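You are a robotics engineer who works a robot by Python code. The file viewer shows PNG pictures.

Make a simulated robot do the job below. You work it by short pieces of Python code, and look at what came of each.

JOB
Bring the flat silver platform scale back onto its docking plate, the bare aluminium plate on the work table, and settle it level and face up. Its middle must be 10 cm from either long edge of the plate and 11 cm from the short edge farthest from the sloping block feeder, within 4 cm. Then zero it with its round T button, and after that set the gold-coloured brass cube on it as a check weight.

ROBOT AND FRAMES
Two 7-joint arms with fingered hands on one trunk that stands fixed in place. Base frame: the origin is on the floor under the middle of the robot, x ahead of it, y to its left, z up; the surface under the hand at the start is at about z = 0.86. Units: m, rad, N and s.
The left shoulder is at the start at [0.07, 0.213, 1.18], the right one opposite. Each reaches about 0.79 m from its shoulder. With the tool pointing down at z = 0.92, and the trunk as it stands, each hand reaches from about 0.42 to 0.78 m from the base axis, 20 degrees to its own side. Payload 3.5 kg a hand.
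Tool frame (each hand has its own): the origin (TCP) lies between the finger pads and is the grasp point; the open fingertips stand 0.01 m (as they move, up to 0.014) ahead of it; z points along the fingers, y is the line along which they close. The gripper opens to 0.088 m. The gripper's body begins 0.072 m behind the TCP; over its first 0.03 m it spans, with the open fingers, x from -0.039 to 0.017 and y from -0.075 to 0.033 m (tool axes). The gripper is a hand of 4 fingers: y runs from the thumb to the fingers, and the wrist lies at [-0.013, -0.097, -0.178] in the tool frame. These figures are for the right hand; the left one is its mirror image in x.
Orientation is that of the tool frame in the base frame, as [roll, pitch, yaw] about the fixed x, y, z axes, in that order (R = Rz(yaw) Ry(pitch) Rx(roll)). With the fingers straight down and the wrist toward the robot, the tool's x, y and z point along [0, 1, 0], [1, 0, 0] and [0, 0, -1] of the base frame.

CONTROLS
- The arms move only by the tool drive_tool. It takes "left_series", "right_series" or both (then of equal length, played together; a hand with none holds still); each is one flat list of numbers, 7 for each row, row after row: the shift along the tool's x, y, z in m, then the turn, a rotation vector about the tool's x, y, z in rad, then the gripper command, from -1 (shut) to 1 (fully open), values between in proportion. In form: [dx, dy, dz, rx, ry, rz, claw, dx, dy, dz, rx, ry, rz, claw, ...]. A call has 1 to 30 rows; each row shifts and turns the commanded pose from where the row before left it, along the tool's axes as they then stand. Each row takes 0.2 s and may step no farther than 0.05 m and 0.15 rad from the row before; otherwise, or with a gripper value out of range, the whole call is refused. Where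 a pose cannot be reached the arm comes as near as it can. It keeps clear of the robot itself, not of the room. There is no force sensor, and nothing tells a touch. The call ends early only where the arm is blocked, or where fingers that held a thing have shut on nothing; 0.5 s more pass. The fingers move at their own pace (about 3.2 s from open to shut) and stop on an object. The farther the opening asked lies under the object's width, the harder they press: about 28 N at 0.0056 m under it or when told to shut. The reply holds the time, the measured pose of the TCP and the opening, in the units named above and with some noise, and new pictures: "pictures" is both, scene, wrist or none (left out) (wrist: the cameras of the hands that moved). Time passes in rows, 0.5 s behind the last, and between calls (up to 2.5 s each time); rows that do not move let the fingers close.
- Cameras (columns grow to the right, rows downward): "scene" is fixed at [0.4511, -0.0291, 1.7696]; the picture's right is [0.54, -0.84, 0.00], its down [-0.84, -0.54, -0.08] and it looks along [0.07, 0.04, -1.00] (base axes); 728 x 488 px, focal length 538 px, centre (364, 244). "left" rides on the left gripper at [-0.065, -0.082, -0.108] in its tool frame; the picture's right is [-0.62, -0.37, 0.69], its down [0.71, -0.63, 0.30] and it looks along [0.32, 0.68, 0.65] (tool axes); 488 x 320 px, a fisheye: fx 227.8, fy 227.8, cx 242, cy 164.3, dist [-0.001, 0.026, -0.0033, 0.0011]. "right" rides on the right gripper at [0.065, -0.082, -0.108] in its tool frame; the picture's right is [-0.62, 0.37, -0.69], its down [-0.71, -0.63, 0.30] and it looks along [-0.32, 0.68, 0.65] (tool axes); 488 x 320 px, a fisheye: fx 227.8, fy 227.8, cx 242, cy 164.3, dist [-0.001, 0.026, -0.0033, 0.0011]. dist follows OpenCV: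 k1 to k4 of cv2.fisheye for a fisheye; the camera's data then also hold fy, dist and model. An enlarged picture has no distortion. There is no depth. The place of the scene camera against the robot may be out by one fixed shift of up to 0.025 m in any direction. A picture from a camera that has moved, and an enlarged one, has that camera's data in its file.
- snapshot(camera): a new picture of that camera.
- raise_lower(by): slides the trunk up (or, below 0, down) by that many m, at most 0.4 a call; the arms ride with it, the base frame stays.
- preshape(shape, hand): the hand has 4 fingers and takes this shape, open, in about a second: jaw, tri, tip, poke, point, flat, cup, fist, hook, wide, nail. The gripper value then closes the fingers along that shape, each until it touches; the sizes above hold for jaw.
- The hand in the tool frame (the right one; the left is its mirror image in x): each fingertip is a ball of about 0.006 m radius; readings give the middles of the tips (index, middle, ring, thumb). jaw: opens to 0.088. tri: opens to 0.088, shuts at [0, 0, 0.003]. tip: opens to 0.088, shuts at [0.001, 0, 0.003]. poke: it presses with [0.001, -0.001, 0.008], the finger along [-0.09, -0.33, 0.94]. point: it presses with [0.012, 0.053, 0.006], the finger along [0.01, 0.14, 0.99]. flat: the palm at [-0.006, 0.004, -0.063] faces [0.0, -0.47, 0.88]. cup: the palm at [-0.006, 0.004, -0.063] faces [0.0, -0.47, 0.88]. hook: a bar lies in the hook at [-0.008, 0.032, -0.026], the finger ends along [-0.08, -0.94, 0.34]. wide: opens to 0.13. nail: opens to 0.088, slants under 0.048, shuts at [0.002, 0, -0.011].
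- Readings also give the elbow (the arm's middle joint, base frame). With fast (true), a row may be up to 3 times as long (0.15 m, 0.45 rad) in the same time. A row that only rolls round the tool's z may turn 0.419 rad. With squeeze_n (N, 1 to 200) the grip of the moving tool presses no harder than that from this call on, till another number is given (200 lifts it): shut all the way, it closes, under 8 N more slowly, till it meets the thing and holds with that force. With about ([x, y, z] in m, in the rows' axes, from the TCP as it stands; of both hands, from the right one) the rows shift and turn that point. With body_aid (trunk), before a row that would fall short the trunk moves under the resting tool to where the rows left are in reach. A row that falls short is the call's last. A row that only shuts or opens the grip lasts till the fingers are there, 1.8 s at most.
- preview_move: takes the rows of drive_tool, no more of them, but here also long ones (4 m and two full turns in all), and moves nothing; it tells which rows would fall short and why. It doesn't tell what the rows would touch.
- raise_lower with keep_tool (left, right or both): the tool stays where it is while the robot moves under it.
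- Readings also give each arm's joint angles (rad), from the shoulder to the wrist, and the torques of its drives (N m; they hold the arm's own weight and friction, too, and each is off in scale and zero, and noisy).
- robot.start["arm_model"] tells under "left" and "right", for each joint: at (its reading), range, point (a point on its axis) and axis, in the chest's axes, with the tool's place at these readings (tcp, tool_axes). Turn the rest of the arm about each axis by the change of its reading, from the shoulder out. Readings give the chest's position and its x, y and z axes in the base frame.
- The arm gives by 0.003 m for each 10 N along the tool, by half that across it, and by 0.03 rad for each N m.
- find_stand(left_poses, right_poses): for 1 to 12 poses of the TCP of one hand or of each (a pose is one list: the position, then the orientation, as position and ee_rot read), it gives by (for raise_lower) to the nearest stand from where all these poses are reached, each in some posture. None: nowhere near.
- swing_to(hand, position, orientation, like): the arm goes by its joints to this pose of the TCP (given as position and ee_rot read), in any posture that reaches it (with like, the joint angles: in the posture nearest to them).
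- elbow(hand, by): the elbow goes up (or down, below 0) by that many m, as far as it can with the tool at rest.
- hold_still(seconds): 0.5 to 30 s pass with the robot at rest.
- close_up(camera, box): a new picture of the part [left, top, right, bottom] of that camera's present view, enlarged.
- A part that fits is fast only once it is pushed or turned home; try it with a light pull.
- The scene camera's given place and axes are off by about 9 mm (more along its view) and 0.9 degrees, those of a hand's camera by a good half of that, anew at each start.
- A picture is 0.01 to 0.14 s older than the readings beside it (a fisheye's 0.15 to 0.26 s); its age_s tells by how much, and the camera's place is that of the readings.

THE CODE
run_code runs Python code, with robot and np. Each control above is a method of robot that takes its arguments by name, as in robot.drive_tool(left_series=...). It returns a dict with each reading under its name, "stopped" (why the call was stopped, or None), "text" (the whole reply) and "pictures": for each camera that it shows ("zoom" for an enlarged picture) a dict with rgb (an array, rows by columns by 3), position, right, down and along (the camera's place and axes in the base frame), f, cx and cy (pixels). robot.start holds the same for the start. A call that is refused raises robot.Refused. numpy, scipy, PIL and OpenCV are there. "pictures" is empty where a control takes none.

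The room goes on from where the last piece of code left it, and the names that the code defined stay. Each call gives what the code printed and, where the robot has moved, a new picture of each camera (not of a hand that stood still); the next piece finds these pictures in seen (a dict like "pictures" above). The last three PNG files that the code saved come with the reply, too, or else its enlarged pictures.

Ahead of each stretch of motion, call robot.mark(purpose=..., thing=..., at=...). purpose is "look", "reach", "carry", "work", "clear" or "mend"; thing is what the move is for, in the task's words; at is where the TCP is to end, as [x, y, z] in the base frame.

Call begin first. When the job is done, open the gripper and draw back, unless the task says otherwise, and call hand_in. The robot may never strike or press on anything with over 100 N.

Request:
begin()

```text
The code runs in /workdir/runs/start0.
clock: 0.0
left_position: [0.4981, 0.2079, 1.1167]
left_ee_rot: [-3.139, 0.0, 1.572]
left_gripper_width: 0.0876
left_shape: jaw
left_fingertips: [[-0.0036, 0.0493, 0.002], [0.0089, 0.0494, 0.0034], [0.0229, 0.0503, -0.0007], [0.0008, -0.0498, 0.0013]]
left_joint angles: [2.674, 0.661, 0.766, 2.039, 0.965, -0.103, -0.309]
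left_joint torques: [9.71, -3.5, 4.37, -3.49, -0.3, 0.38, 0.02]
left_elbow: [0.1976, 0.3776, 1.3868]
right_position: [0.4894, -0.1849, 1.1278]
right_ee_rot: [-3.139, 0.0, 1.571]
right_gripper_width: 0.0874
right_shape: jaw
right_fingertips: [[0.005, 0.049, 0.0026], [-0.0094, 0.049, 0.0024], [-0.0226, 0.0508, -0.0006], [-0.0003, -0.0499, 0.0004]]
right_joint angles: [2.749, 0.564, 0.721, 2.063, 0.897, -0.155, -0.211]
right_joint torques: [10.69, -3.61, 4.03, -5.31, -0.32, 0.42, 0.04]
right_elbow: [0.1897, -0.3554, 1.4104]
trunk travel left (down, up): [-0.743, 0.097]
chest position: [0.0023, 0.0009, 1.1784]
chest axes: [[1.0, 0.0002, -0.0027], [-0.0002, 1.0, -0.0001], [0.0027, 0.0001, 1.0]]
at 0 s; pictures: scene, right, left
```

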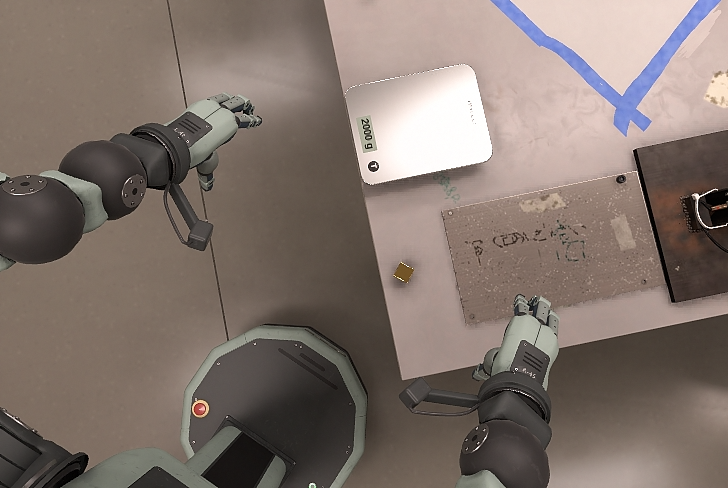

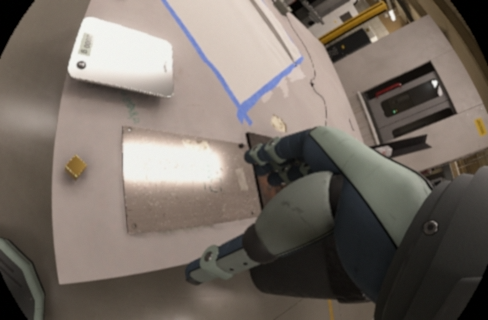

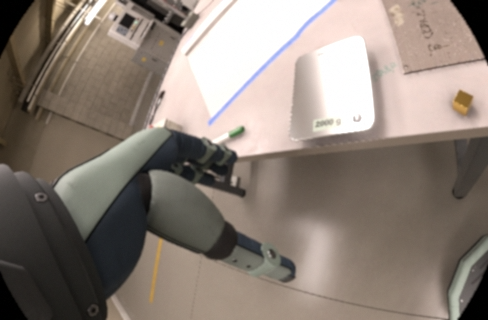

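```python
import json
from PIL import Image
S=robot.start
print(S.keys())
print(S['arm_model'])
for c,p in S['pictures'].items():
    print(c,{k:v for k,v in p.items() if k!='rgb'})
def save(p,n): Image.fromarray(p['rgb'].astype(np.uint8)).save(n)
z1=robot.close_up(camera='scene',box=[320,40,520,200])['pictures']['zoom']
z2=robot.close_up(camera='scene',box=[420,130,728,340])['pictures']['zoom']
z3=robot.close_up(camera='left',box=[270,20,400,170])['pictures']['zoom']
for z in (z1,z2,z3): print({k:v for k,v in z.items() if k!='rgb'},z['rgb'].shape)
```

```text
dict_keys(['stopped', 'text', 'clock', 'left_position', 'left_ee_rot', 'left_gripper_width', 'left_shape', 'left_fingertips', 'left_joint angles', 'left_joint torques', 'left_elbow', 'right_position', 'right_ee_rot', 'right_gripper_width', 'right_shape', 'right_fingertips', 'right_joint angles', 'right_joint torques', 'right_elbow', 'trunk travel left (down, up)', 'chest position', 'chest axes', 'pictures', 'arm_model'])
{'left': {'at': [2.6735, 0.66235, 0.76637, 2.03872, 0.96499, -0.10228, -0.30857], 'range': [[-1.15192, 2.96706], [-0.40143, 2.56563], [-2.56563, 2.56563], [0.03491, 2.51327], [-1.46608, 1.46608], [-2.00713, 2.00713], [-3.00197, 3.00197]], 'point': [[0.0669, 0.1453, 0.0004], [0.0669, 0.2128, 0.0004], [0.0982, 0.2672, 0.0628], [0.1955, 0.3784, 0.21], [0.3453, 0.2175, 0.1699], [0.3944, 0.2198, 0.1169], [0.4277, 0.2198, 0.0731]], 'axis': [[0.0, -1.0, -0.0001], [-0.8936, 0.0, 0.4488], [-0.3539, -0.6149, -0.7048], [0.4208, 0.5682, -0.7071], [0.6926, 0.3021, 0.655], [0.242, -0.9528, 0.1836], [-0.6053, -0.0003, 0.796]], 'slides': [False, False, False, False, False, False, False], 'tcp': [0.4921, 0.2072, -0.0605], 'tool_axes': [[-0.0003, 1.0, 0.0002], [1.0, 0.0003, 0.0043], [0.0043, 0.0002, -1.0]]}, 'right':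 {'at': [2.74924, 0.56339, 0.72117, 2.06315, 0.8978, -0.15603, -0.21101], 'range': [[-1.15192, 2.96706], [-0.40143, 2.56563], [-2.56563, 2.56563], [0.03491, 2.51327], [-1.46608, 1.46608], [-2.00713, 2.00713], [-3.00197, 3.00197]], 'point': [[0.0669, -0.1455, 0.0003], [0.0669, -0.213, 0.0003], [0.0953, -0.2603, 0.0695], [0.1856, -0.3545, 0.2323], [0.3333, -0.1955, 0.1788], [0.3853, -0.1979, 0.1286], [0.4186, -0.1979, 0.0848]], 'axis': [[0.0, -1.0, -0.0001], [0.925, 0.0, -0.38], [0.3212, -0.5342, 0.782], [-0.4583, 0.6349, 0.622], [-0.6748, 0.2069, -0.7084], [-0.1666, -0.9778, -0.1268], [0.6053, 0.0001, -0.796]], 'slides': [False, False, False, False, False, False, False], 'tcp': [0.483, -0.1852, -0.0488], 'tool_axes': [[-0.0001, 1.0, 0.0001], [1.0, 0.0001, 0.0043], [0.0043, 0.0001, -1.0]]}}
scene {'position': array([ 0.4511, -0.0291,  1.7696]), 'right': array([ 0.5404, -0.8414,  0.    ]), 'down': array([-0.8387, -0.5387, -0.08  ]), 'along': array([ 0.0673,  0.0432, -0.9968]), 'f': 538.0, 'cx': 364.0, 'cy': 244.0, 'age_s': 0.038}
right {'position': array([ 0.4072, -0.1209,  1.2348]), 'right': array([ 0.369 , -0.6195,  0.6929]), 'down': array([-0.6306, -0.7145, -0.303 ]), 'along': array([ 0.6828, -0.3251, -0.6542]), 'f': 227.8, 'cx': 242.0, 'cy': 164.3, 'fy': 227.8, 'dist': array([-0.001 ,  0.026 , -0.0033,  0.0011]), 'model': 'fisheye', 'age_s': 0.162}
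left {'position': array([0.4164, 0.1398, 1.2247]), 'right': array([-0.3687, -0.6197, -0.6928]), 'down': array([-0.631 ,  0.7141, -0.3031]), 'along': array([ 0.6826,  0.3254, -0.6543]), 'f': 227.8, 'cx': 242.0, 'cy': 164.3, 'fy': 227.8, 'dist': array([-0.001 ,  0.026 , -0.0033,  0.0011]), 'model': 'fisheye', 'age_s': 0.222}
{'position': array([ 0.4511, -0.0291,  1.7696]), 'right': array([ 0.5404, -0.8414,  0.    ]), 'down': array([-0.8387, -0.5387, -0.08  ]), 'along': array([ 0.0673,  0.0432, -0.9968]), 'f': 1640.9, 'cx': 193.2, 'cy': 622.2, 'age_s': 0.038} (488, 728, 3)
{'position': array([ 0.4511, -0.0291,  1.7696]), 'right': array([ 0.5404, -0.8414,  0.    ]), 'down': array([-0.8387, -0.5387, -0.08  ]), 'along': array([ 0.0673,  0.0432, -0.9968]), 'f': 1250.2, 'cx': -117.9, 'cy': 264.9, 'age_s': 0.038} (488, 728, 3)
{'position': array([0.4164, 0.1398, 1.2247]), 'right': array([-0.3687, -0.6197, -0.6928]), 'down': array([-0.631 ,  0.7141, -0.3031]), 'along': array([ 0.6826,  0.3254, -0.6543]), 'f': 529.0, 'cx': -47.5, 'cy': 472.0, 'age_s': 0.222} (488, 488, 3)
at 0 s; pictures: 002_zoom.png, 003_zoom.png, 004_zoom.png
```

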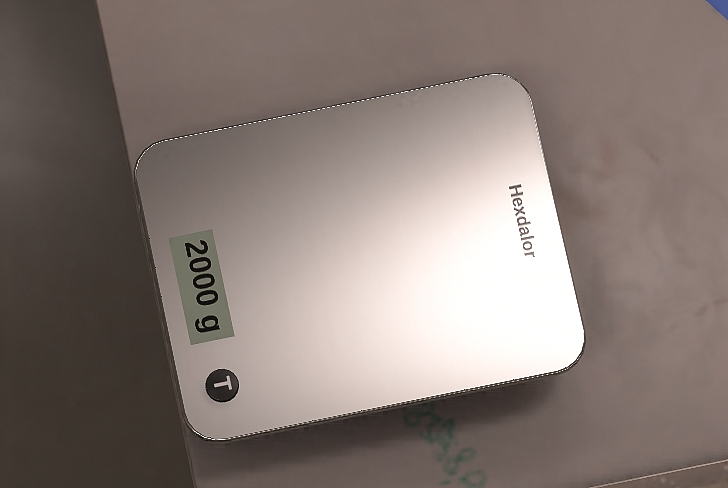

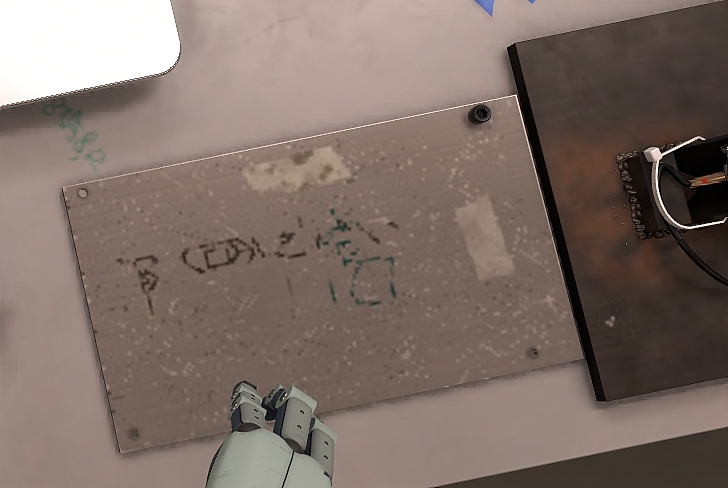

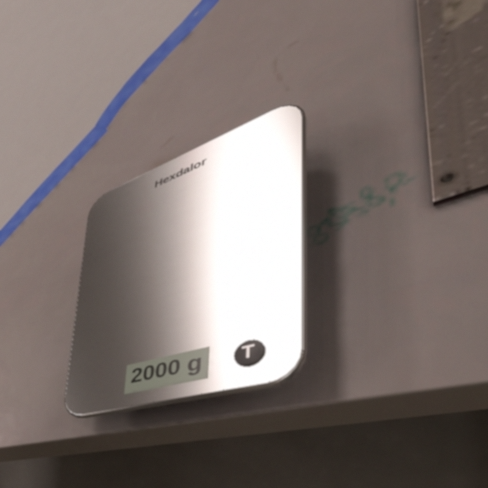

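```python
z4=robot.close_up(camera='right',box=[55,5,185,115])['pictures']['zoom']
z5=robot.close_up(camera='right',box=[45,110,275,300])['pictures']['zoom']
z6=robot.close_up(camera='left',box=[370,0,488,140])['pictures']['zoom']
for z in (z4,z5,z6): print({k:v for k,v in z.items() if k!='rgb'},z['rgb'].shape)
```

```text
{'position': array([ 0.4072, -0.1209,  1.2348]), 'right': array([ 0.369 , -0.6195,  0.6929]), 'down': array([-0.6306, -0.7145, -0.303 ]), 'along': array([ 0.6828, -0.3251, -0.6542]), 'f': 458.2, 'cx': 606.9, 'cy': 553.8, 'age_s': 0.162} (488, 488, 3)
{'position': array([ 0.4072, -0.1209,  1.2348]), 'right': array([ 0.369 , -0.6195,  0.6929]), 'down': array([-0.6306, -0.7145, -0.303 ]), 'along': array([ 0.6828, -0.3251, -0.6542]), 'f': 321.0, 'cx': 434.5, 'cy': 146.2, 'age_s': 0.162} (488, 488, 3)
{'position': array([0.4164, 0.1398, 1.2247]), 'right': array([-0.3687, -0.6197, -0.6928]), 'down': array([-0.631 ,  0.7141, -0.3031]), 'along': array([ 0.6826,  0.3254, -0.6543]), 'f': 241.0, 'cx': -29.1, 'cy': 516.7, 'age_s': 0.222} (488, 488, 3)
at 0 s; pictures: 005_zoom.png, 006_zoom.png, 007_zoom.png
```

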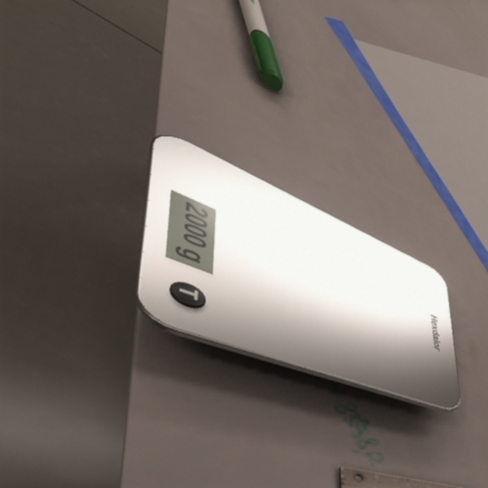

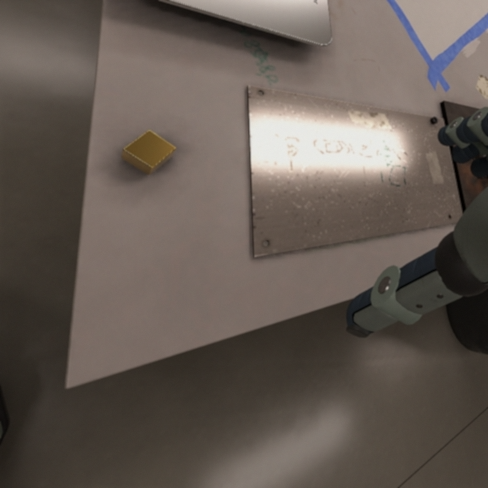

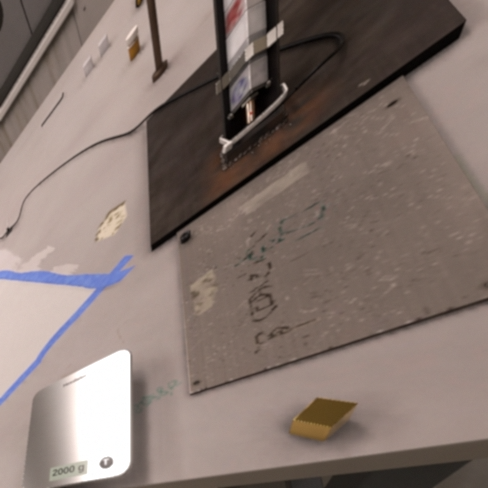

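```python
z7=robot.close_up(camera='scene',box=[355,235,465,310])['pictures']['zoom']
z8=robot.close_up(camera='scene',box=[330,180,560,390])['pictures']['zoom']
z9=robot.close_up(camera='left',box=[280,100,390,160])['pictures']['zoom']
for z in (z7,z8,z9): print({k:v for k,v in z.items() if k!='rgb'},z['rgb'].shape)
```

```text
{'position': array([ 0.4511, -0.0291,  1.7696]), 'right': array([ 0.5404, -0.8414,  0.    ]), 'down': array([-0.8387, -0.5387, -0.08  ]), 'along': array([ 0.0673,  0.0432, -0.9968]), 'f': 3500.6, 'cx': 64.7, 'cy': 58.6, 'age_s': 0.038} (488, 728, 3)
{'position': array([ 0.4511, -0.0291,  1.7696]), 'right': array([ 0.5404, -0.8414,  0.    ]), 'down': array([-0.8387, -0.5387, -0.08  ]), 'along': array([ 0.0673,  0.0432, -0.9968]), 'f': 1250.2, 'cx': 175.8, 'cy': 148.7, 'age_s': 0.038} (488, 728, 3)
{'position': array([0.4164, 0.1398, 1.2247]), 'right': array([-0.3687, -0.6197, -0.6928]), 'down': array([-0.631 ,  0.7141, -0.3031]), 'along': array([ 0.6826,  0.3254, -0.6543]), 'f': 799.0, 'cx': -134.9, 'cy': 386.7, 'age_s': 0.222} (488, 488, 3)
at 0 s; pictures: 008_zoom.png, 009_zoom.png, 010_zoom.png
```

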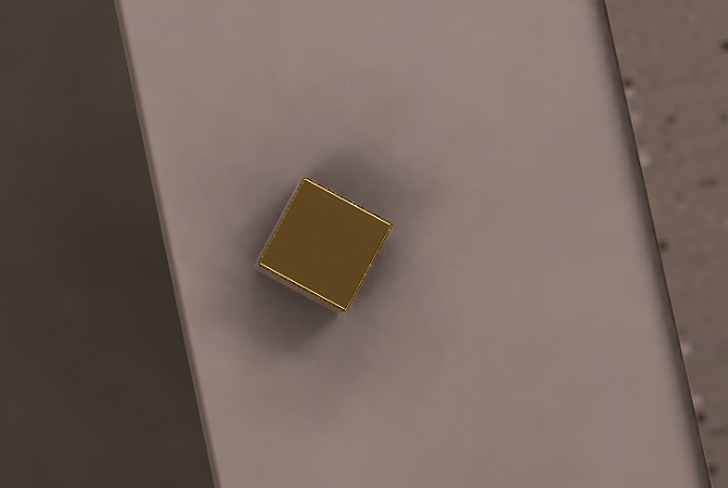

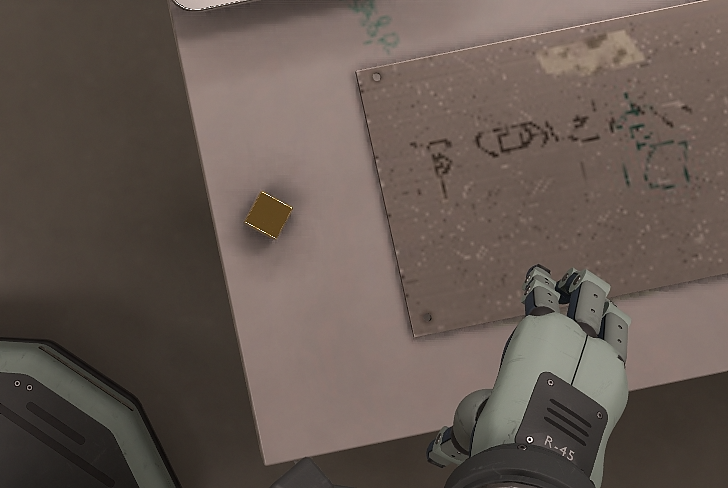

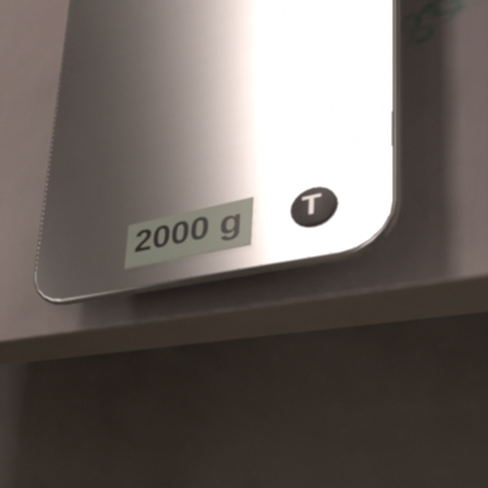

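```python
import cv2
from scipy.spatial.transform import Rotation as Rot
np.set_printoptions(precision=4,suppress=True,linewidth=150)
def ray(p,u,v):
    if p.get('model')=='fisheye':
        K=np.array([[p['f'],0,p['cx']],[0,p['fy'],p['cy']],[0,0,1]])
        x,y=cv2.fisheye.undistortPoints(np.array([[[u,v]]],float),K,np.array(p['dist'],float))[0,0]
    else:
        x,y=(u-p['cx'])/p['f'],(v-p['cy'])/p['f']
    d=x*np.array(p['right'])+y*np.array(p['down'])+np.array(p['along'])
    return np.array(p['position']),d/np.linalg.norm(d)
def onz(p,u,v,z):
    o,d=ray(p,u,v); return o+d*(z-o[2])/d[2]
def tri(obs):
    A=np.zeros((3,3));b=np.zeros(3);rs=[ray(*o) for o in obs]
    for o,d in rs:
        M=np.eye(3)-np.outer(d,d);A+=M;b+=M@o
    X=np.linalg.solve(A,b)
    return X,[round(float(np.linalg.norm(np.cross(X-o,d))),4) for o,d in rs]
def proj(p,X):
    X=np.atleast_2d(X)-np.array(p['position'])
    c=np.stack([X@p['right'],X@p['down'],X@p['along']],1)
    if p.get('model')=='fisheye':
        r=np.hypot(c[:,0],c[:,1]);th=np.arctan2(r,c[:,2]);k=p['dist']
        td=th*(1+k[0]*th**2+k[1]*th**4+k[2]*th**6+k[3]*th**8)
        return np.stack([p['cx']+p['f']*td*c[:,0]/r,p['cy']+p['fy']*td*c[:,1]/r],1)
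    return np.stack([p['cx']+p['f']*c[:,0]/c[:,2],p['cy']+p['f']*c[:,1]/c[:,2]],1)
F={'T':[(z1,222,385),(z9,314,207),(z4,187,295)],
'disp_a':[(z1,169,237),(z9,124,269),(z4,171,190)],
'disp_b':[(z1,212,229),(z9,128,225),(z4,216,207)],
'disp_c':[(z1,234,336),(z9,254,197),(z4,213,275)],
'disp_d':[(z1,191,345),(z9,250,244),(z4,165,259)],
'pc1':[(z2,62,188),(z3,434,203),(z4,339,467)],
'hole1':[(z2,83,193),(z3,447,178),(z4,358,478)],
'pc2':[(z2,120,453),(z5,253,258)],
'hole2':[(z2,134,433),(z5,266,243)],
'tablec':[(z8,265,464),(z5,66,388)],
'bolt':[(z2,481,113),(z5,434,120),(z6,186,236)],
'hole3':[(z2,535,353),(z5,451,217),(z6,393,103)],
'cube_top':[(z7,326,244),(z5,150,149),(z6,327,412)],
'hex':[(z1,523,221),(z3,181,173),(z4,436,332)],
}
for k,o in F.items():
    print(k,*tri(o), tri(o[1:]) if len(o)>2 else '')
```

```text
T [0.6258 0.0735 0.8913] [0.008, 0.004, 0.0053] (array([0.6242, 0.0776, 0.8926]), [0.0021, 0.0021])
disp_a [0.679  0.1432 0.8892] [0.0088, 0.0046, 0.0053] (array([0.6774, 0.1475, 0.8897]), [0.0019, 0.0019])
disp_b [0.6951 0.1258 0.8918] [0.0092, 0.0047, 0.0051] (array([0.6937, 0.1305, 0.8924]), [0.0012, 0.0012])
disp_c [0.6526 0.0829 0.8899] [0.0081, 0.0041, 0.005] (array([0.6512, 0.087 , 0.8909]), [0.0018, 0.0018])
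disp_d [0.6356 0.0997 0.8896] [0.0079, 0.0045, 0.0054] (array([0.6344, 0.1039, 0.8902]), [0.0027, 0.0027])
pc1 [ 0.6333 -0.0612  0.8529] [0.0092, 0.0042, 0.0065] (array([ 0.6313, -0.0556,  0.8565]), [0.0023, 0.0023])
hole1 [ 0.6387 -0.0764  0.8529] [0.0091, 0.0045, 0.0067] (array([ 0.6367, -0.0707,  0.8567]), [0.0028, 0.0028])
pc2 [ 0.4906 -0.2008  0.859 ] [0.0068, 0.0068] 
hole2 [ 0.508  -0.2006  0.8626] [0.0073, 0.0073] 
tablec [ 0.374  -0.1435  0.9994] [0.0031, 0.0031] 
bolt [ 0.8529 -0.2911  0.8525] [0.0121, 0.0086, 0.0044] (array([ 0.8462, -0.2796,  0.8595]), [0.0015, 0.0015])
hole3 [ 0.7264 -0.4211  0.8448] [0.0112, 0.0067, 0.0056] (array([ 0.7253, -0.4105,  0.8502]), [0.0018, 0.0018])
cube_top [ 0.5074 -0.0649  0.8775] [0.0071, 0.0054, 0.0028] (array([ 0.5064, -0.0602,  0.8808]), [0.0016, 0.0016])
hex [ 0.7944 -0.0133  0.8876] [0.0105, 0.0042, 0.0068] (array([ 0.7906, -0.0075,  0.8908]), [0.001, 0.001])
at 0 s; pictures: none, as the robot has not moved
```

```python
from PIL import ImageDraw
def pose(r,h):
    return np.array(r[h+'_position']),Rot.from_euler('xyz',r[h+'_ee_rot']).as_matrix()
def tips(r,h):
    p,R=pose(r,h);return p+np.array(r[h+'_fingertips'])@R.T
def draw(p,pts,n,col=(255,0,0),rad=3):
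    im=Image.fromarray(p['rgb'].astype(np.uint8));d=ImageDraw.Draw(im)
    for u,v in proj(p,pts): d.ellipse([u-rad,v-rad,u+rad,v+rad],outline=col)
    im.save(n)
za=robot.close_up(camera='scene',box=[120,80,300,260])['pictures']['zoom']
zb=robot.close_up(camera='scene',box=[390,280,590,440])['pictures']['zoom']
draw(za,np.vstack([tips(S,'left'),S['pictures']['left']['position']]),'a.png');draw(zb,np.vstack([tips(S,'right'),S['pictures']['right']['position']]),'b.png')
zc=robot.close_up(camera='right',box=[60,55,180,105])['pictures']['zoom']
g=(255*(zc['rgb']/255.)**0.55).astype(np.uint8)
Image.fromarray(g).resize((976,976),Image.LANCZOS).save('c.png')
print(proj(za,tips(S,'left')),proj(zb,tips(S,'right')))
print({k:v for k,v in zc.items() if k!='rgb'})
```

```text
[[466.9192 108.809 ]
 [445.0763  95.2468]
 [418.6864  74.6374]
 [337.4605 282.9059]] [[424.6721  42.5254]
 [456.263   62.53  ]
 [489.9316  77.234 ]
 [304.2058 266.8774]]
{'position': array([ 0.4072, -0.1209,  1.2348]), 'right': array([ 0.369 , -0.6195,  0.6929]), 'down': array([-0.6306, -0.7145, -0.303 ]), 'along': array([ 0.6828, -0.3251, -0.6542]), 'f': 585.5, 'cx': 655.1, 'cy': 520.5, 'age_s': 0.162}
at 0 s; pictures: a.png, b.png, c.png
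```

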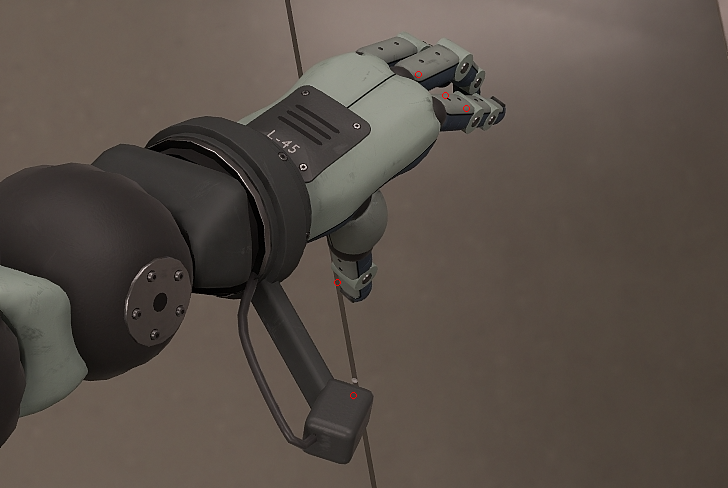

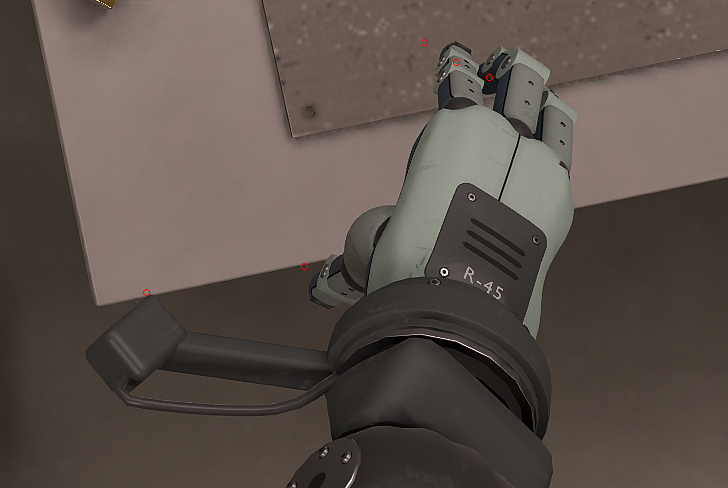

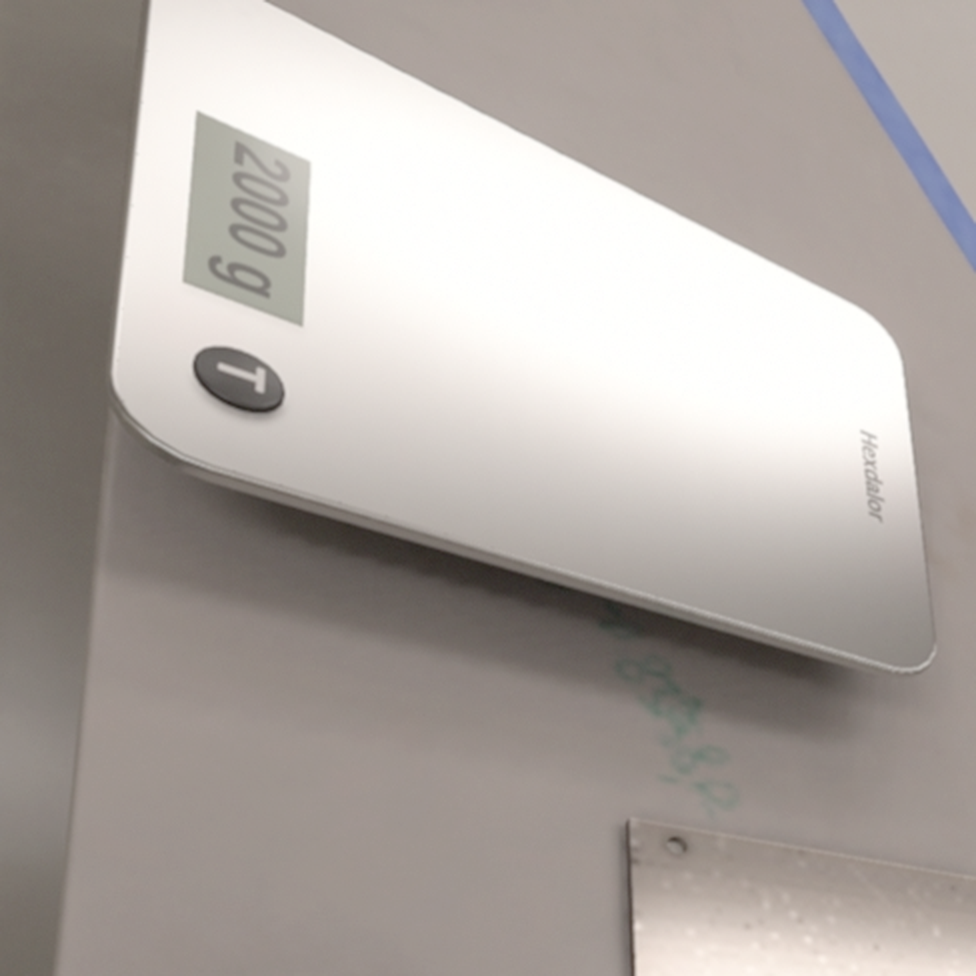

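```python
from scipy.optimize import least_squares
def camname(p):
    for c,q in S['pictures'].items():
        if np.allclose(q['position'],p['position'],atol=2e-3): return c
def corr(p,x):
    q=dict(p);B=np.stack([p['right'],p['down'],p['along']],1)
    B2=B@Rot.from_rotvec(x[3:6]).as_matrix()
    q['position']=np.array(p['position'])+B@x[:3];q['right'],q['down'],q['along']=B2.T
    return q
cams=['scene','left','right']
grp={'T':'T','disp_a':'s','disp_b':'s','disp_c':'s','disp_d':'s','hex':'s','pc1':'p','hole1':'p','pc2':'p','hole2':'p','hole3':'p','tablec':'t','bolt':'b','cube_top':'c'}
gz={'T':0.89,'s':0.889,'p':0.86,'t':0.857,'b':0.865,'c':0.882}
keys=list(F);gk=list(gz)
known=[(zb,452,55,tips(S,'right')[0]),(zb,324,291,tips(S,'right')[3]),(za,492,112,tips(S,'left')[0]),(za,357,288,tips(S,'left')[3])]
def unpack(x):
    C={c:x[6*i:6*i+6] for i,c in enumerate(cams)};Z=dict(zip(gk,x[18:18+len(gk)]))
    P={k:np.r_[x[18+len(gk)+2*i:18+len(gk)+2*i+2],Z[grp[k]]] for i,k in enumerate(keys)}
    return C,Z,P
def res(x):
    C,Z,P=unpack(x);r=[]
    for k in keys:
        for p,u,v in F[k]:
            r+=list((proj(corr(p,C[camname(p)]),P[k])[0]-[u,v])/(3 if k in('hex','bolt','cube_top') else 1.2))
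    for p,u,v,X in known: r+=list((proj(corr(p,C['scene']),X)[0]-[u,v])/7)
    r+=list(C['scene'][:3]/0.014)+list(C['scene'][3:]/0.01)
    for c in cams[1:]: r+=list(C[c][:3]/0.003)+list(C[c][3:]/0.006)
    r+=[(Z['p']-Z['t']-0.003)/0.002]
    return np.array(r)
x0=np.r_[np.zeros(18),[gz[k] for k in gk],np.concatenate([onz(*F[k][0],gz[grp[k]])[:2] for k in keys])]
so=least_squares(res,x0);C,Z,P=unpack(so.x)
cov=np.linalg.inv(so.jac.T@so.jac);print(np.sqrt(np.diag(cov))[18:28])
print(so.cost,C,Z)
for k in P: print(k,P[k])
sc=lambda p:corr(p,C['scene'])
zs=Z['s']
edges={'far(left side)':[(165,140),(490,74)],'back':[(533,110),(584,330)],'near side':[(225,441),(555,372)],'front':[(135,180),(184,410)]}
for k,e in edges.items(): print(k,[onz(sc(z1),*uv,zs) for uv in e])
print('plate',[onz(sc(z2),*uv,Z['p']) for uv in [(62,188),(120,453),(583,360),(516,95)]])
print('table edge',[onz(sc(z1),*uv,Z['t']) for uv in [(96,0),(192,487)]],onz(sc(z8),265,464,Z['t']),onz(sc(z8),727,372,Z['t']))
print('cube',[onz(sc(z7),*uv,Z['c']) for uv in [(304,176),(394,224),(347,313),(257,265)]])
```

```text
[0.0047 0.0047 0.0049 0.0053 0.0077 0.006  0.0026 0.0019 0.003  0.0023]
10.510400468500404 {'scene': array([-0.0047, -0.0008,  0.0071,  0.0051, -0.006 , -0.0133]), 'left': array([-0.0006,  0.0033, -0.0001,  0.0043,  0.0036,  0.0025]), 'right': array([ 0.0019, -0.0008,  0.    , -0.001 , -0.0005,  0.0004])} {'T': np.float64(0.8909370595120443), 's': np.float64(0.8894924507587002), 'p': np.float64(0.8549410248085254), 't': np.float64(0.8518710616587204), 'b': np.float64(0.8597850051531677), 'c': np.float64(0.8796972602822609)}
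T [0.6249 0.078  0.8909]
disp_a [0.6777 0.1476 0.8895]
disp_b [0.6949 0.1309 0.8895]
disp_c [0.6516 0.0874 0.8895]
disp_d [0.6348 0.1043 0.8895]
pc1 [ 0.6314 -0.0563  0.8549]
hole1 [ 0.637  -0.0714  0.8549]
pc2 [ 0.4928 -0.1955  0.8549]
hole2 [ 0.5107 -0.196   0.8549]
tablec [ 0.3586 -0.1561  0.8519]
bolt [ 0.8456 -0.2817  0.8598]
hole3 [ 0.7192 -0.4064  0.8549]
cube_top [ 0.5071 -0.0601  0.8797]
hex [ 0.7914 -0.0085  0.8895]
far(left side) [array([0.722 , 0.1795, 0.8895]), array([0.8514, 0.0511, 0.8895])]
back [array([0.8472, 0.0204, 0.8895]), array([ 0.7587, -0.0686,  0.8895])]
near side [array([0.6007, 0.0601, 0.8895]), array([ 0.7305, -0.0679,  0.8895])]
front [array([0.6943, 0.1807, 0.8895]), array([0.6026, 0.0879, 0.8895])]
plate [array([ 0.6316, -0.0566,  0.8549]), array([ 0.493 , -0.1955,  0.8549]), array([ 0.7335, -0.4381,  0.8549]), array([ 0.8735, -0.2976,  0.8549])]
table edge [array([0.7811, 0.2674, 0.8519]), array([0.5752, 0.0648, 0.8519])] [ 0.3585 -0.156   0.8519] [ 0.5962 -0.3971  0.8519]
cube [array([ 0.5187, -0.046 ,  0.8797]), array([ 0.521 , -0.0715,  0.8797]), array([ 0.4958, -0.0739,  0.8797]), array([ 0.4934, -0.0484,  0.8797])]
at 0 s; pictures: none, as the robot has not moved
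```

```python
AM=S['arm_model']
def fk(h,q,chest):
    m=AM[h];R=np.eye(3);t=np.zeros(3);pts=[]
    for i in range(7):
        p=np.array(m['point'][i]);pts.append(R@p+t+chest)
        Ri=Rot.from_rotvec(np.array(m['axis'][i])*(q[i]-m['at'][i])).as_matrix()
        t=R@(p-Ri@p)+t;R=R@Ri
    return R@np.array(m['tcp'])+t+chest,R@np.array(m['tool_axes']).T,np.array(pts)
def ik(h,p,R,chest,q0=None):
    m=AM[h];q0=np.array(m['at']) if q0 is None else np.array(q0);lo,hi=np.array(m['range']).T
    def f(q):
        pp,RR,_=fk(h,q,chest)
        return np.r_[(pp-p)*100,Rot.from_matrix(RR@R.T).as_rotvec()*30,(q-q0)*0.05]
    s=least_squares(f,np.clip(q0,lo+0.031,hi-0.031),bounds=(lo+0.03,hi-0.03))
    return s.x,np.linalg.norm(s.fun[:3])/100,np.linalg.norm(s.fun[3:6])/30
R0=np.array([[0,1,0],[1,0,0],[0,0,-1.]]).T
def ori(h,roll=0,pitch=0,yaw=0):
    # roll: fingers lean inward; pitch: fingers lean forward
    s=1 if h=='right' else -1
    return Rot.from_euler('z',yaw,degrees=True).as_matrix()@Rot.from_euler('y',-pitch,degrees=True).as_matrix()@Rot.from_euler('x',s*roll,degrees=True).as_matrix()@R0
def p6(p,R): return [float(v) for v in np.r_[p,Rot.from_matrix(R).as_euler('xyz')]]
ch=np.array(S['chest position'])
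for roll in (0,15,25,35):
  for pitch in (0,5,10):
    R=ori('right',roll,pitch);p=np.array([0.744,-0.05,0.872])
    out=[]
    for dz in (0,-0.1):
        q,e,er=ik('right',p,R,ch+[0,0,dz]);out.append((round(e,4),q.round(2)))
    fs=robot.find_stand(right_poses=[p6(p,R)])
    print(roll,pitch,R[:,2],out,fs['text'][:100])
```

```text
0 0 [ 0.  0. -1.] [(np.float64(0.0149), array([ 1.44, -0.27, -0.26,  0.2 , -0.  , -0.61,  0.38])), (np.float64(0.0042), array([ 1.62, -0.27, -0.18,  0.2 ,  0.  , -0.79,  0.32]))] by: None
0 5 [ 0.0872  0.     -0.9962] [(np.float64(0.0053), array([ 1.42, -0.29, -0.33,  0.2 ,  0.  , -0.53,  0.43])), (np.float64(0.0), array([ 1.73, -0.27,  0.2 ,  0.44,  0.36, -0.52, -0.07]))] by: None
0 10 [ 0.1736  0.     -0.9848] [(np.float64(0.0), array([ 1.48, -0.28,  0.12,  0.34,  0.31, -0.31, -0.02])), (np.float64(0.0), array([ 1.8 , -0.19,  0.47,  0.63,  0.5 , -0.24, -0.26]))] by: None
15 0 [ 0.      0.2588 -0.9659] [(np.float64(0.0091), array([ 1.43, -0.16,  0.13,  0.2 ,  0.  , -0.55,  0.18])), (np.float64(0.0), array([ 1.68, -0.14,  0.36,  0.37,  0.21, -0.62, -0.04]))] by: None
15 5 [ 0.0842  0.2588 -0.9623] [(np.float64(0.0001), array([ 1.43, -0.16,  0.26,  0.24,  0.08, -0.43,  0.03])), (np.float64(0.0), array([ 1.76, -0.05,  0.61,  0.62,  0.36, -0.34, -0.26]))] by: None
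15 10 [ 0.1677  0.2588 -0.9513] [(np.float64(0.0), array([ 1.53, -0.05,  0.62,  0.54,  0.23, -0.13, -0.32])), (np.float64(0.0), array([ 1.8 ,  0.02,  0.69,  0.79,  0.35, -0.15, -0.3 ]))] by: -0.2
25 0 [ 0.      0.4226 -0.9063] [(np.float64(0.0082), array([ 1.4 , -0.09,  0.42,  0.2 , -0.  , -0.53,  0.02])), (np.float64(0.0), array([ 1.68, -0.02,  0.63,  0.46,  0.24, -0.54, -0.17]))] by: None
25 5 [ 0.079   0.4226 -0.9029] [(np.float64(0.0001), array([ 1.4 , -0.07,  0.56,  0.25,  0.06, -0.42, -0.16])), (np.float64(0.0), array([ 1.73,  0.07,  0.76,  0.68,  0.27, -0.32, -0.29]))] by: None
25 10 [ 0.1574  0.4226 -0.8925] [(np.float64(0.0), array([ 1.48,  0.05,  0.75,  0.54,  0.1 , -0.17, -0.36])), (np.float64(0.0), array([ 1.75,  0.13,  0.78,  0.82,  0.22, -0.15, -0.32]))] by: -0.1
35 0 [ 0.      0.5736 -0.8192] [(np.float64(0.0097), array([ 1.36, -0.02,  0.71,  0.2 , -0.  , -0.53, -0.15])), (np.float64(0.0), array([ 1.64,  0.08,  0.82,  0.5 ,  0.19, -0.51, -0.22]))] by: None
35 5 [ 0.0714  0.5736 -0.816 ] [(np.float64(0.0029), array([ 1.33, -0.01,  0.81,  0.2 ,  0.  , -0.47, -0.28])), (np.float64(0.0), array([ 1.67,  0.16,  0.87,  0.68,  0.16, -0.34, -0.3 ]))] by: None
35 10 [ 0.1422  0.5736 -0.8067] [(np.float64(0.0), array([ 1.37,  0.08,  0.92,  0.42, -0.01, -0.29, -0.43])), (np.float64(0.0), array([ 1.68,  0.22,  0.88,  0.81,  0.1 , -0.2 , -0.33]))] by: -0.2
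at 0 s; pictures: scene
```

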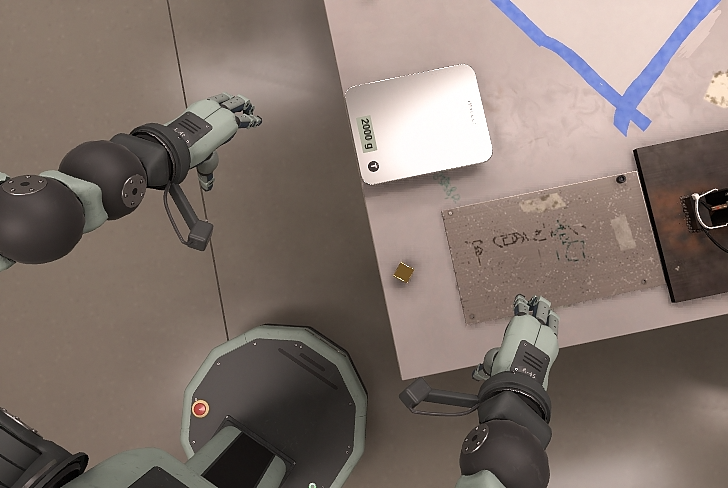

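```python
cr=lambda p:corr(p,C['right']); cl=lambda p:corr(p,C['left'])
print('marker',tri([(cr(z4),276,86),(cl(S['pictures']['left']),243,129)]),onz(cr(z4),276,88,0.86),onz(cr(z4),248,0,0.86))
def line(e): 
    a,b=[onz(sc(z1),*uv,zs)[:2] for uv in e];return a,(b-a)/np.linalg.norm(b-a)
L={k:line(e) for k,e in edges.items()}
def isect(l1,l2):
    t=np.linalg.solve(np.c_[l1[1],-l2[1]],l2[0]-l1[0]);return l1[0]+t[0]*l1[1]
cL=isect(L['front'],L['far(left side)']);cR=isect(L['back'],L['near side']);cN=isect(L['front'],L['near side']);cF=isect(L['back'],L['far(left side)'])
cen=(cL+cR+cN+cF)/4
print(cL,cR,cN,cF,cen,[np.degrees(np.arctan2(l[1][1],l[1][0])) for l in L.values()])
pl=np.array([onz(sc(z2),*uv,Z['p'])[:2] for uv in [(62,188),(120,453),(583,360),(516,95)]])
ua=(pl[3]-pl[0]+pl[2]-pl[1]);ua/=np.linalg.norm(ua);ub=np.array([-ua[1],ua[0]])
tgt=(pl[0]+pl[1])/2+0.11*ua;print('target',tgt,ua,tgt-cen)
D=np.r_[tgt-cen,0.003]
for roll,pitch,yaw in [(25,10,0),(25,12,0),(25,10,5),(30,10,5),(25,8,8),(20,12,0),(30,12,0)]:
    RR=ori('right',roll,pitch,yaw);RL=ori('left',roll,5,0)
    pR=np.r_[cR+[0.007,0.032],0.874];pL=np.r_[cL+[0.005,-0.032],0.872]
    fs=robot.find_stand(right_poses=[p6(pR+d,RR) for d in (0,np.array([0,0,.05]),D)],left_poses=[p6(pL+d,RL) for d in (0,np.array([0,0,.05]),D)])
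    print(roll,pitch,yaw,fs['text'][:60])
    for dz in (-0.1,-0.15,-0.2):
        print('   ',dz,ik('right',pR,RR,ch+[0,0,dz])[0].round(2),ik('right',pR+D,RR,ch+[0,0,dz])[0].round(2),ik('left',pL+D,RL,ch+[0,0,dz])[0].round(2))
zd=robot.close_up(camera='right',box=[170,110,370,300])['pictures']['zoom']
ze=robot.close_up(camera='left',box=[115,110,315,300])['pictures']['zoom']
draw(cr(zd),tips(S,'right'),'a.png');draw(cl(ze),tips(S,'left'),'b.png')
```

```text
marker (array([0.8943, 0.2687, 0.8485]), [0.0001, 0.0001]) [0.8781 0.2552 0.86  ] [0.9317 0.3416 0.86  ]
[0.7074 0.194 ] [ 0.7451 -0.0823] [0.5878 0.0728] [0.8646 0.038 ] [0.7262 0.0556] [np.float64(-44.79571713890249), np.float64(-134.81112217361726), np.float64(-44.59668072216551), np.float64(-134.62082031454864)]
target [ 0.64   -0.2039] [ 0.7063 -0.708 ] [-0.0862 -0.2596]
25 10 0 by: None
    -0.1 [ 1.73  0.1   0.77  0.73  0.22 -0.21 -0.32] [ 1.95  0.82  0.66  1.24  0.08 -0.28 -0.67] [ 1.9  -0.02  0.95  1.26  0.53  0.17 -0.04]
    -0.15 [ 1.83  0.11  0.78  0.77  0.28 -0.26 -0.3 ] [ 2.08  0.82  0.65  1.26  0.17 -0.33 -0.66] [ 2.   -0.01  0.99  1.27  0.59  0.09 -0.01]
    -0.2 [ 1.92  0.1   0.77  0.75  0.32 -0.34 -0.28] [ 2.19  0.81  0.66  1.25  0.26 -0.39 -0.64] [ 2.09 -0.01  1.01  1.25  0.64 -0.01  0.  ]
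25 12 0 by: None
    -0.1 [ 1.73  0.12  0.78  0.78  0.2  -0.14 -0.33] [ 1.95  0.84  0.65  1.27  0.04 -0.24 -0.69] [ 1.9  -0.02  0.95  1.26  0.53  0.17 -0.04]
    -0.15 [ 1.84  0.13  0.79  0.82  0.26 -0.19 -0.31] [ 2.08  0.84  0.65  1.29  0.14 -0.29 -0.67] [ 2.   -0.01  0.99  1.27  0.59  0.09 -0.01]
    -0.2 [ 1.93  0.12  0.79  0.81  0.31 -0.27 -0.29] [ 2.19  0.83  0.66  1.28  0.23 -0.35 -0.65] [ 2.09 -0.01  1.01  1.25  0.64 -0.01  0.  ]
25 10 5 by: None
    -0.1 [ 1.69  0.1   0.78  0.65  0.17 -0.31 -0.39] [ 1.91  0.81  0.69  1.16  0.06 -0.39 -0.73] [ 1.9  -0.02  0.95  1.26  0.53  0.17 -0.04]
    -0.15 [ 1.8   0.11  0.78  0.69  0.22 -0.36 -0.37] [ 2.04  0.81  0.68  1.19  0.15 -0.44 -0.72] [ 2.   -0.01  0.99  1.27  0.59  0.09 -0.01]
    -0.2 [ 1.89  0.1   0.77  0.67  0.26 -0.44 -0.34] [ 2.15  0.8   0.67  1.17  0.23 -0.5  -0.7 ] [ 2.09 -0.01  1.01  1.25  0.64 -0.01  0.  ]
30 10 5 by: None
    -0.1 [ 1.65  0.13  0.84  0.62  0.12 -0.35 -0.4 ] [ 1.85  0.83  0.75  1.1   0.02 -0.48 -0.71] [ 1.87  0.04  0.97  1.3   0.45  0.2  -0.05]
    -0.15 [ 1.76  0.15  0.84  0.68  0.18 -0.38 -0.37] [ 1.98  0.84  0.73  1.13  0.11 -0.52 -0.69] [ 1.97  0.05  1.    1.32  0.51  0.12 -0.01]
    -0.2 [ 1.85  0.14  0.83  0.67  0.22 -0.45 -0.34] [ 2.09  0.82  0.73  1.13  0.19 -0.57 -0.68] [2.07 0.05 1.03 1.3  0.57 0.03 0.01]
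25 8 8 by: None
    -0.1 [ 1.65  0.05  0.75  0.49  0.15 -0.47 -0.39] [ 1.89  0.78  0.71  1.08  0.08 -0.5  -0.76] [ 1.9  -0.02  0.95  1.26  0.53  0.17 -0.04]
    -0.15 [ 1.76  0.07  0.75  0.55  0.19 -0.51 -0.37] [ 2.01  0.78  0.69  1.1   0.16 -0.55 -0.74] [ 2.   -0.01  0.99  1.27  0.59  0.09 -0.01]
    -0.2 [ 1.84  0.05  0.72  0.52  0.22 -0.59 -0.33] [ 2.12  0.76  0.68  1.09  0.24 -0.61 -0.72] [ 2.09 -0.01  1.01  1.25  0.64 -0.01  0.  ]
20 12 0 by: None
    -0.1 [ 1.76  0.07  0.73  0.78  0.26 -0.13 -0.32] [ 2.    0.81  0.61  1.31  0.09 -0.17 -0.7 ] [ 1.92 -0.09  0.93  1.21  0.61  0.13 -0.03]
    -0.15 [ 1.86  0.08  0.74  0.81  0.32 -0.19 -0.31] [ 2.13  0.81  0.61  1.33  0.19 -0.22 -0.69] [ 2.02 -0.08  0.96  1.22  0.66  0.04 -0.01]
    -0.2 [ 1.95  0.07  0.74  0.79  0.36 -0.27 -0.29] [ 2.23  0.79  0.62  1.32  0.28 -0.29 -0.67] [ 2.12 -0.08  0.99  1.19  0.7  -0.06 -0.01]
30 12 0 by: None
    -0.1 [ 1.7   0.17  0.82  0.78  0.13 -0.17 -0.34] [ 1.89  0.86  0.71  1.21 -0.01 -0.32 -0.67] [ 1.87  0.04  0.97  1.3   0.45  0.2  -0.05]
    -0.15 [ 1.81  0.18  0.83  0.83  0.2  -0.21 -0.32] [ 2.03  0.87  0.7   1.25  0.09 -0.36 -0.65] [ 1.97  0.05  1.    1.32  0.51  0.12 -0.01]
    -0.2 [ 1.9   0.17  0.84  0.82  0.25 -0.27 -0.29] [ 2.14  0.86  0.7   1.25  0.19 -0.42 -0.63] [2.07 0.05 1.03 1.3  0.57 0.03 0.01]
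at 0 s; pictures: scene, a.png, b.png
```

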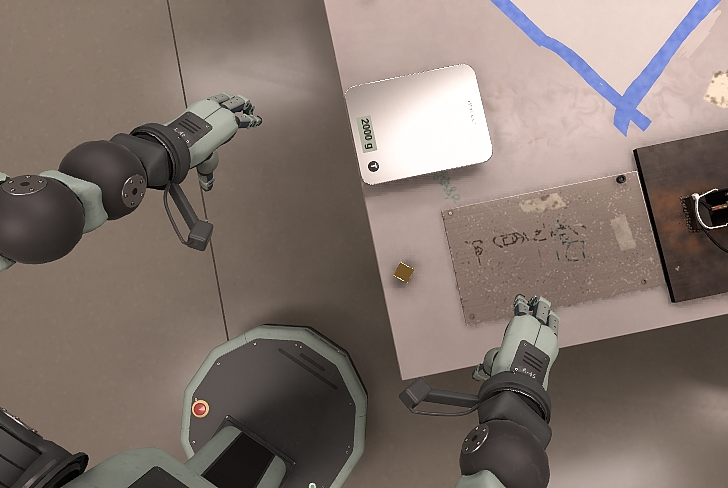

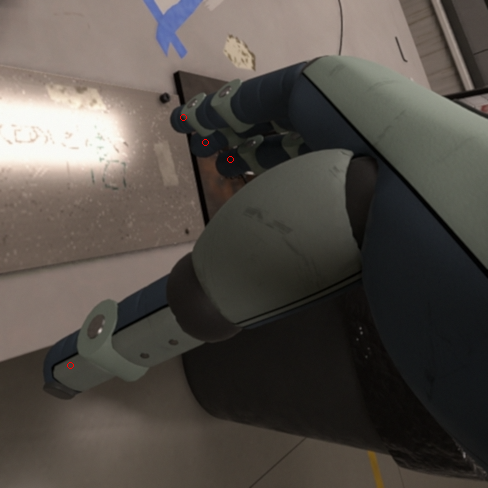

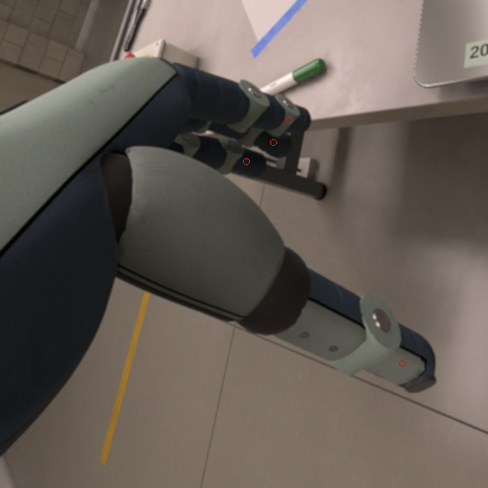

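```python
def rows_from(p,R,poses,claws):
    out=[]
    if np.isscalar(claws): claws=[claws]*len(poses)
    for (p2,R2),c in zip(poses,claws):
        out+=list(R.T@(np.array(p2)-p))+list(Rot.from_matrix(R.T@R2).as_rotvec())+[c];p,R=np.array(p2),R2
    return [float(v) for v in out]
up=np.array([0,0,1.])
for dz in (0.10,0.14):
  for roll,pitch in [(25,10),(25,12),(25,15)]:
    RR=ori('right',roll,pitch);RL=ori('left',roll,5,0)
    pR=np.r_[cR+[0.007,0.032],0.874+dz];pL=np.r_[cL+[0.005,-0.032],0.872+dz]
    ds=[0*up,0.05*up,D+0.05*up,D]
    rr=rows_from(*pose(S,'right'),[(pR+[0,-0.05,0.02],RR)]+[(pR+d,RR) for d in ds],1)
    ll=rows_from(*pose(S,'left'),[(pL+[0,0.05,0.02],RL)]+[(pL+d,RL) for d in ds],1)
    print(dz,roll,pitch,robot.preview_move(left_series=ll,right_series=rr)['text'])
```

```text
0.1 25 10 every row is in reach
left fingertips at the last pose, as now bent (base frame): [[0.674, -0.104, 0.98], [0.675, -0.091, 0.974], [0.676, -0.077, 0.97], [0.575, -0.099, 0.97]]
right fingertips at the last pose, as now bent (base frame): [[0.713, -0.305, 0.987], [0.715, -0.317, 0.981], [0.716, -0.331, 0.978], [0.616, -0.31, 0.969]]
0.1 25 12 every row is in reach
left fingertips at the last pose, as now bent (base frame): [[0.674, -0.104, 0.98], [0.675, -0.091, 0.974], [0.676, -0.077, 0.97], [0.575, -0.099, 0.97]]
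right fingertips at the last pose, as now bent (base frame): [[0.712, -0.305, 0.989], [0.715, -0.317, 0.983], [0.716, -0.331, 0.979], [0.616, -0.31, 0.967]]
0.1 25 15 every row is in reach
left fingertips at the last pose, as now bent (base frame): [[0.674, -0.104, 0.98], [0.675, -0.091, 0.974], [0.676, -0.077, 0.97], [0.575, -0.099, 0.97]]
right fingertips at the last pose, as now bent (base frame): [[0.712, -0.305, 0.992], [0.715, -0.317, 0.985], [0.715, -0.331, 0.982], [0.617, -0.31, 0.965]]
0.14 25 10 every row is in reach
left fingertips at the last pose, as now bent (base frame): [[0.674, -0.104, 1.02], [0.675, -0.091, 1.014], [0.676, -0.077, 1.01], [0.575, -0.099, 1.01]]
right fingertips at the last pose, as now bent (base frame): [[0.713, -0.305, 1.027], [0.715, -0.317, 1.021], [0.715, -0.331, 1.018], [0.615, -0.31, 1.009]]
0.14 25 12 every row is in reach
left fingertips at the last pose, as now bent (base frame): [[0.674, -0.104, 1.02], [0.675, -0.091, 1.014], [0.676, -0.077, 1.01], [0.575, -0.099, 1.01]]
right fingertips at the last pose, as now bent (base frame): [[0.712, -0.305, 1.029], [0.715, -0.317, 1.023], [0.715, -0.331, 1.019], [0.616, -0.31, 1.007]]
0.14 25 15 every row is in reach
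left fingertips at the last pose, as now bent (base frame): [[0.674, -0.104, 1.02], [0.675, -0.091, 1.014], [0.676, -0.077, 1.01], [0.575, -0.099, 1.01]]
right fingertips at the last pose, as now bent (base frame): [[0.712, -0.305, 1.032], [0.714, -0.317, 1.025], [0.715, -0.331, 1.022], [0.616, -0.31, 1.005]]
at 0 s; pictures: scene
```

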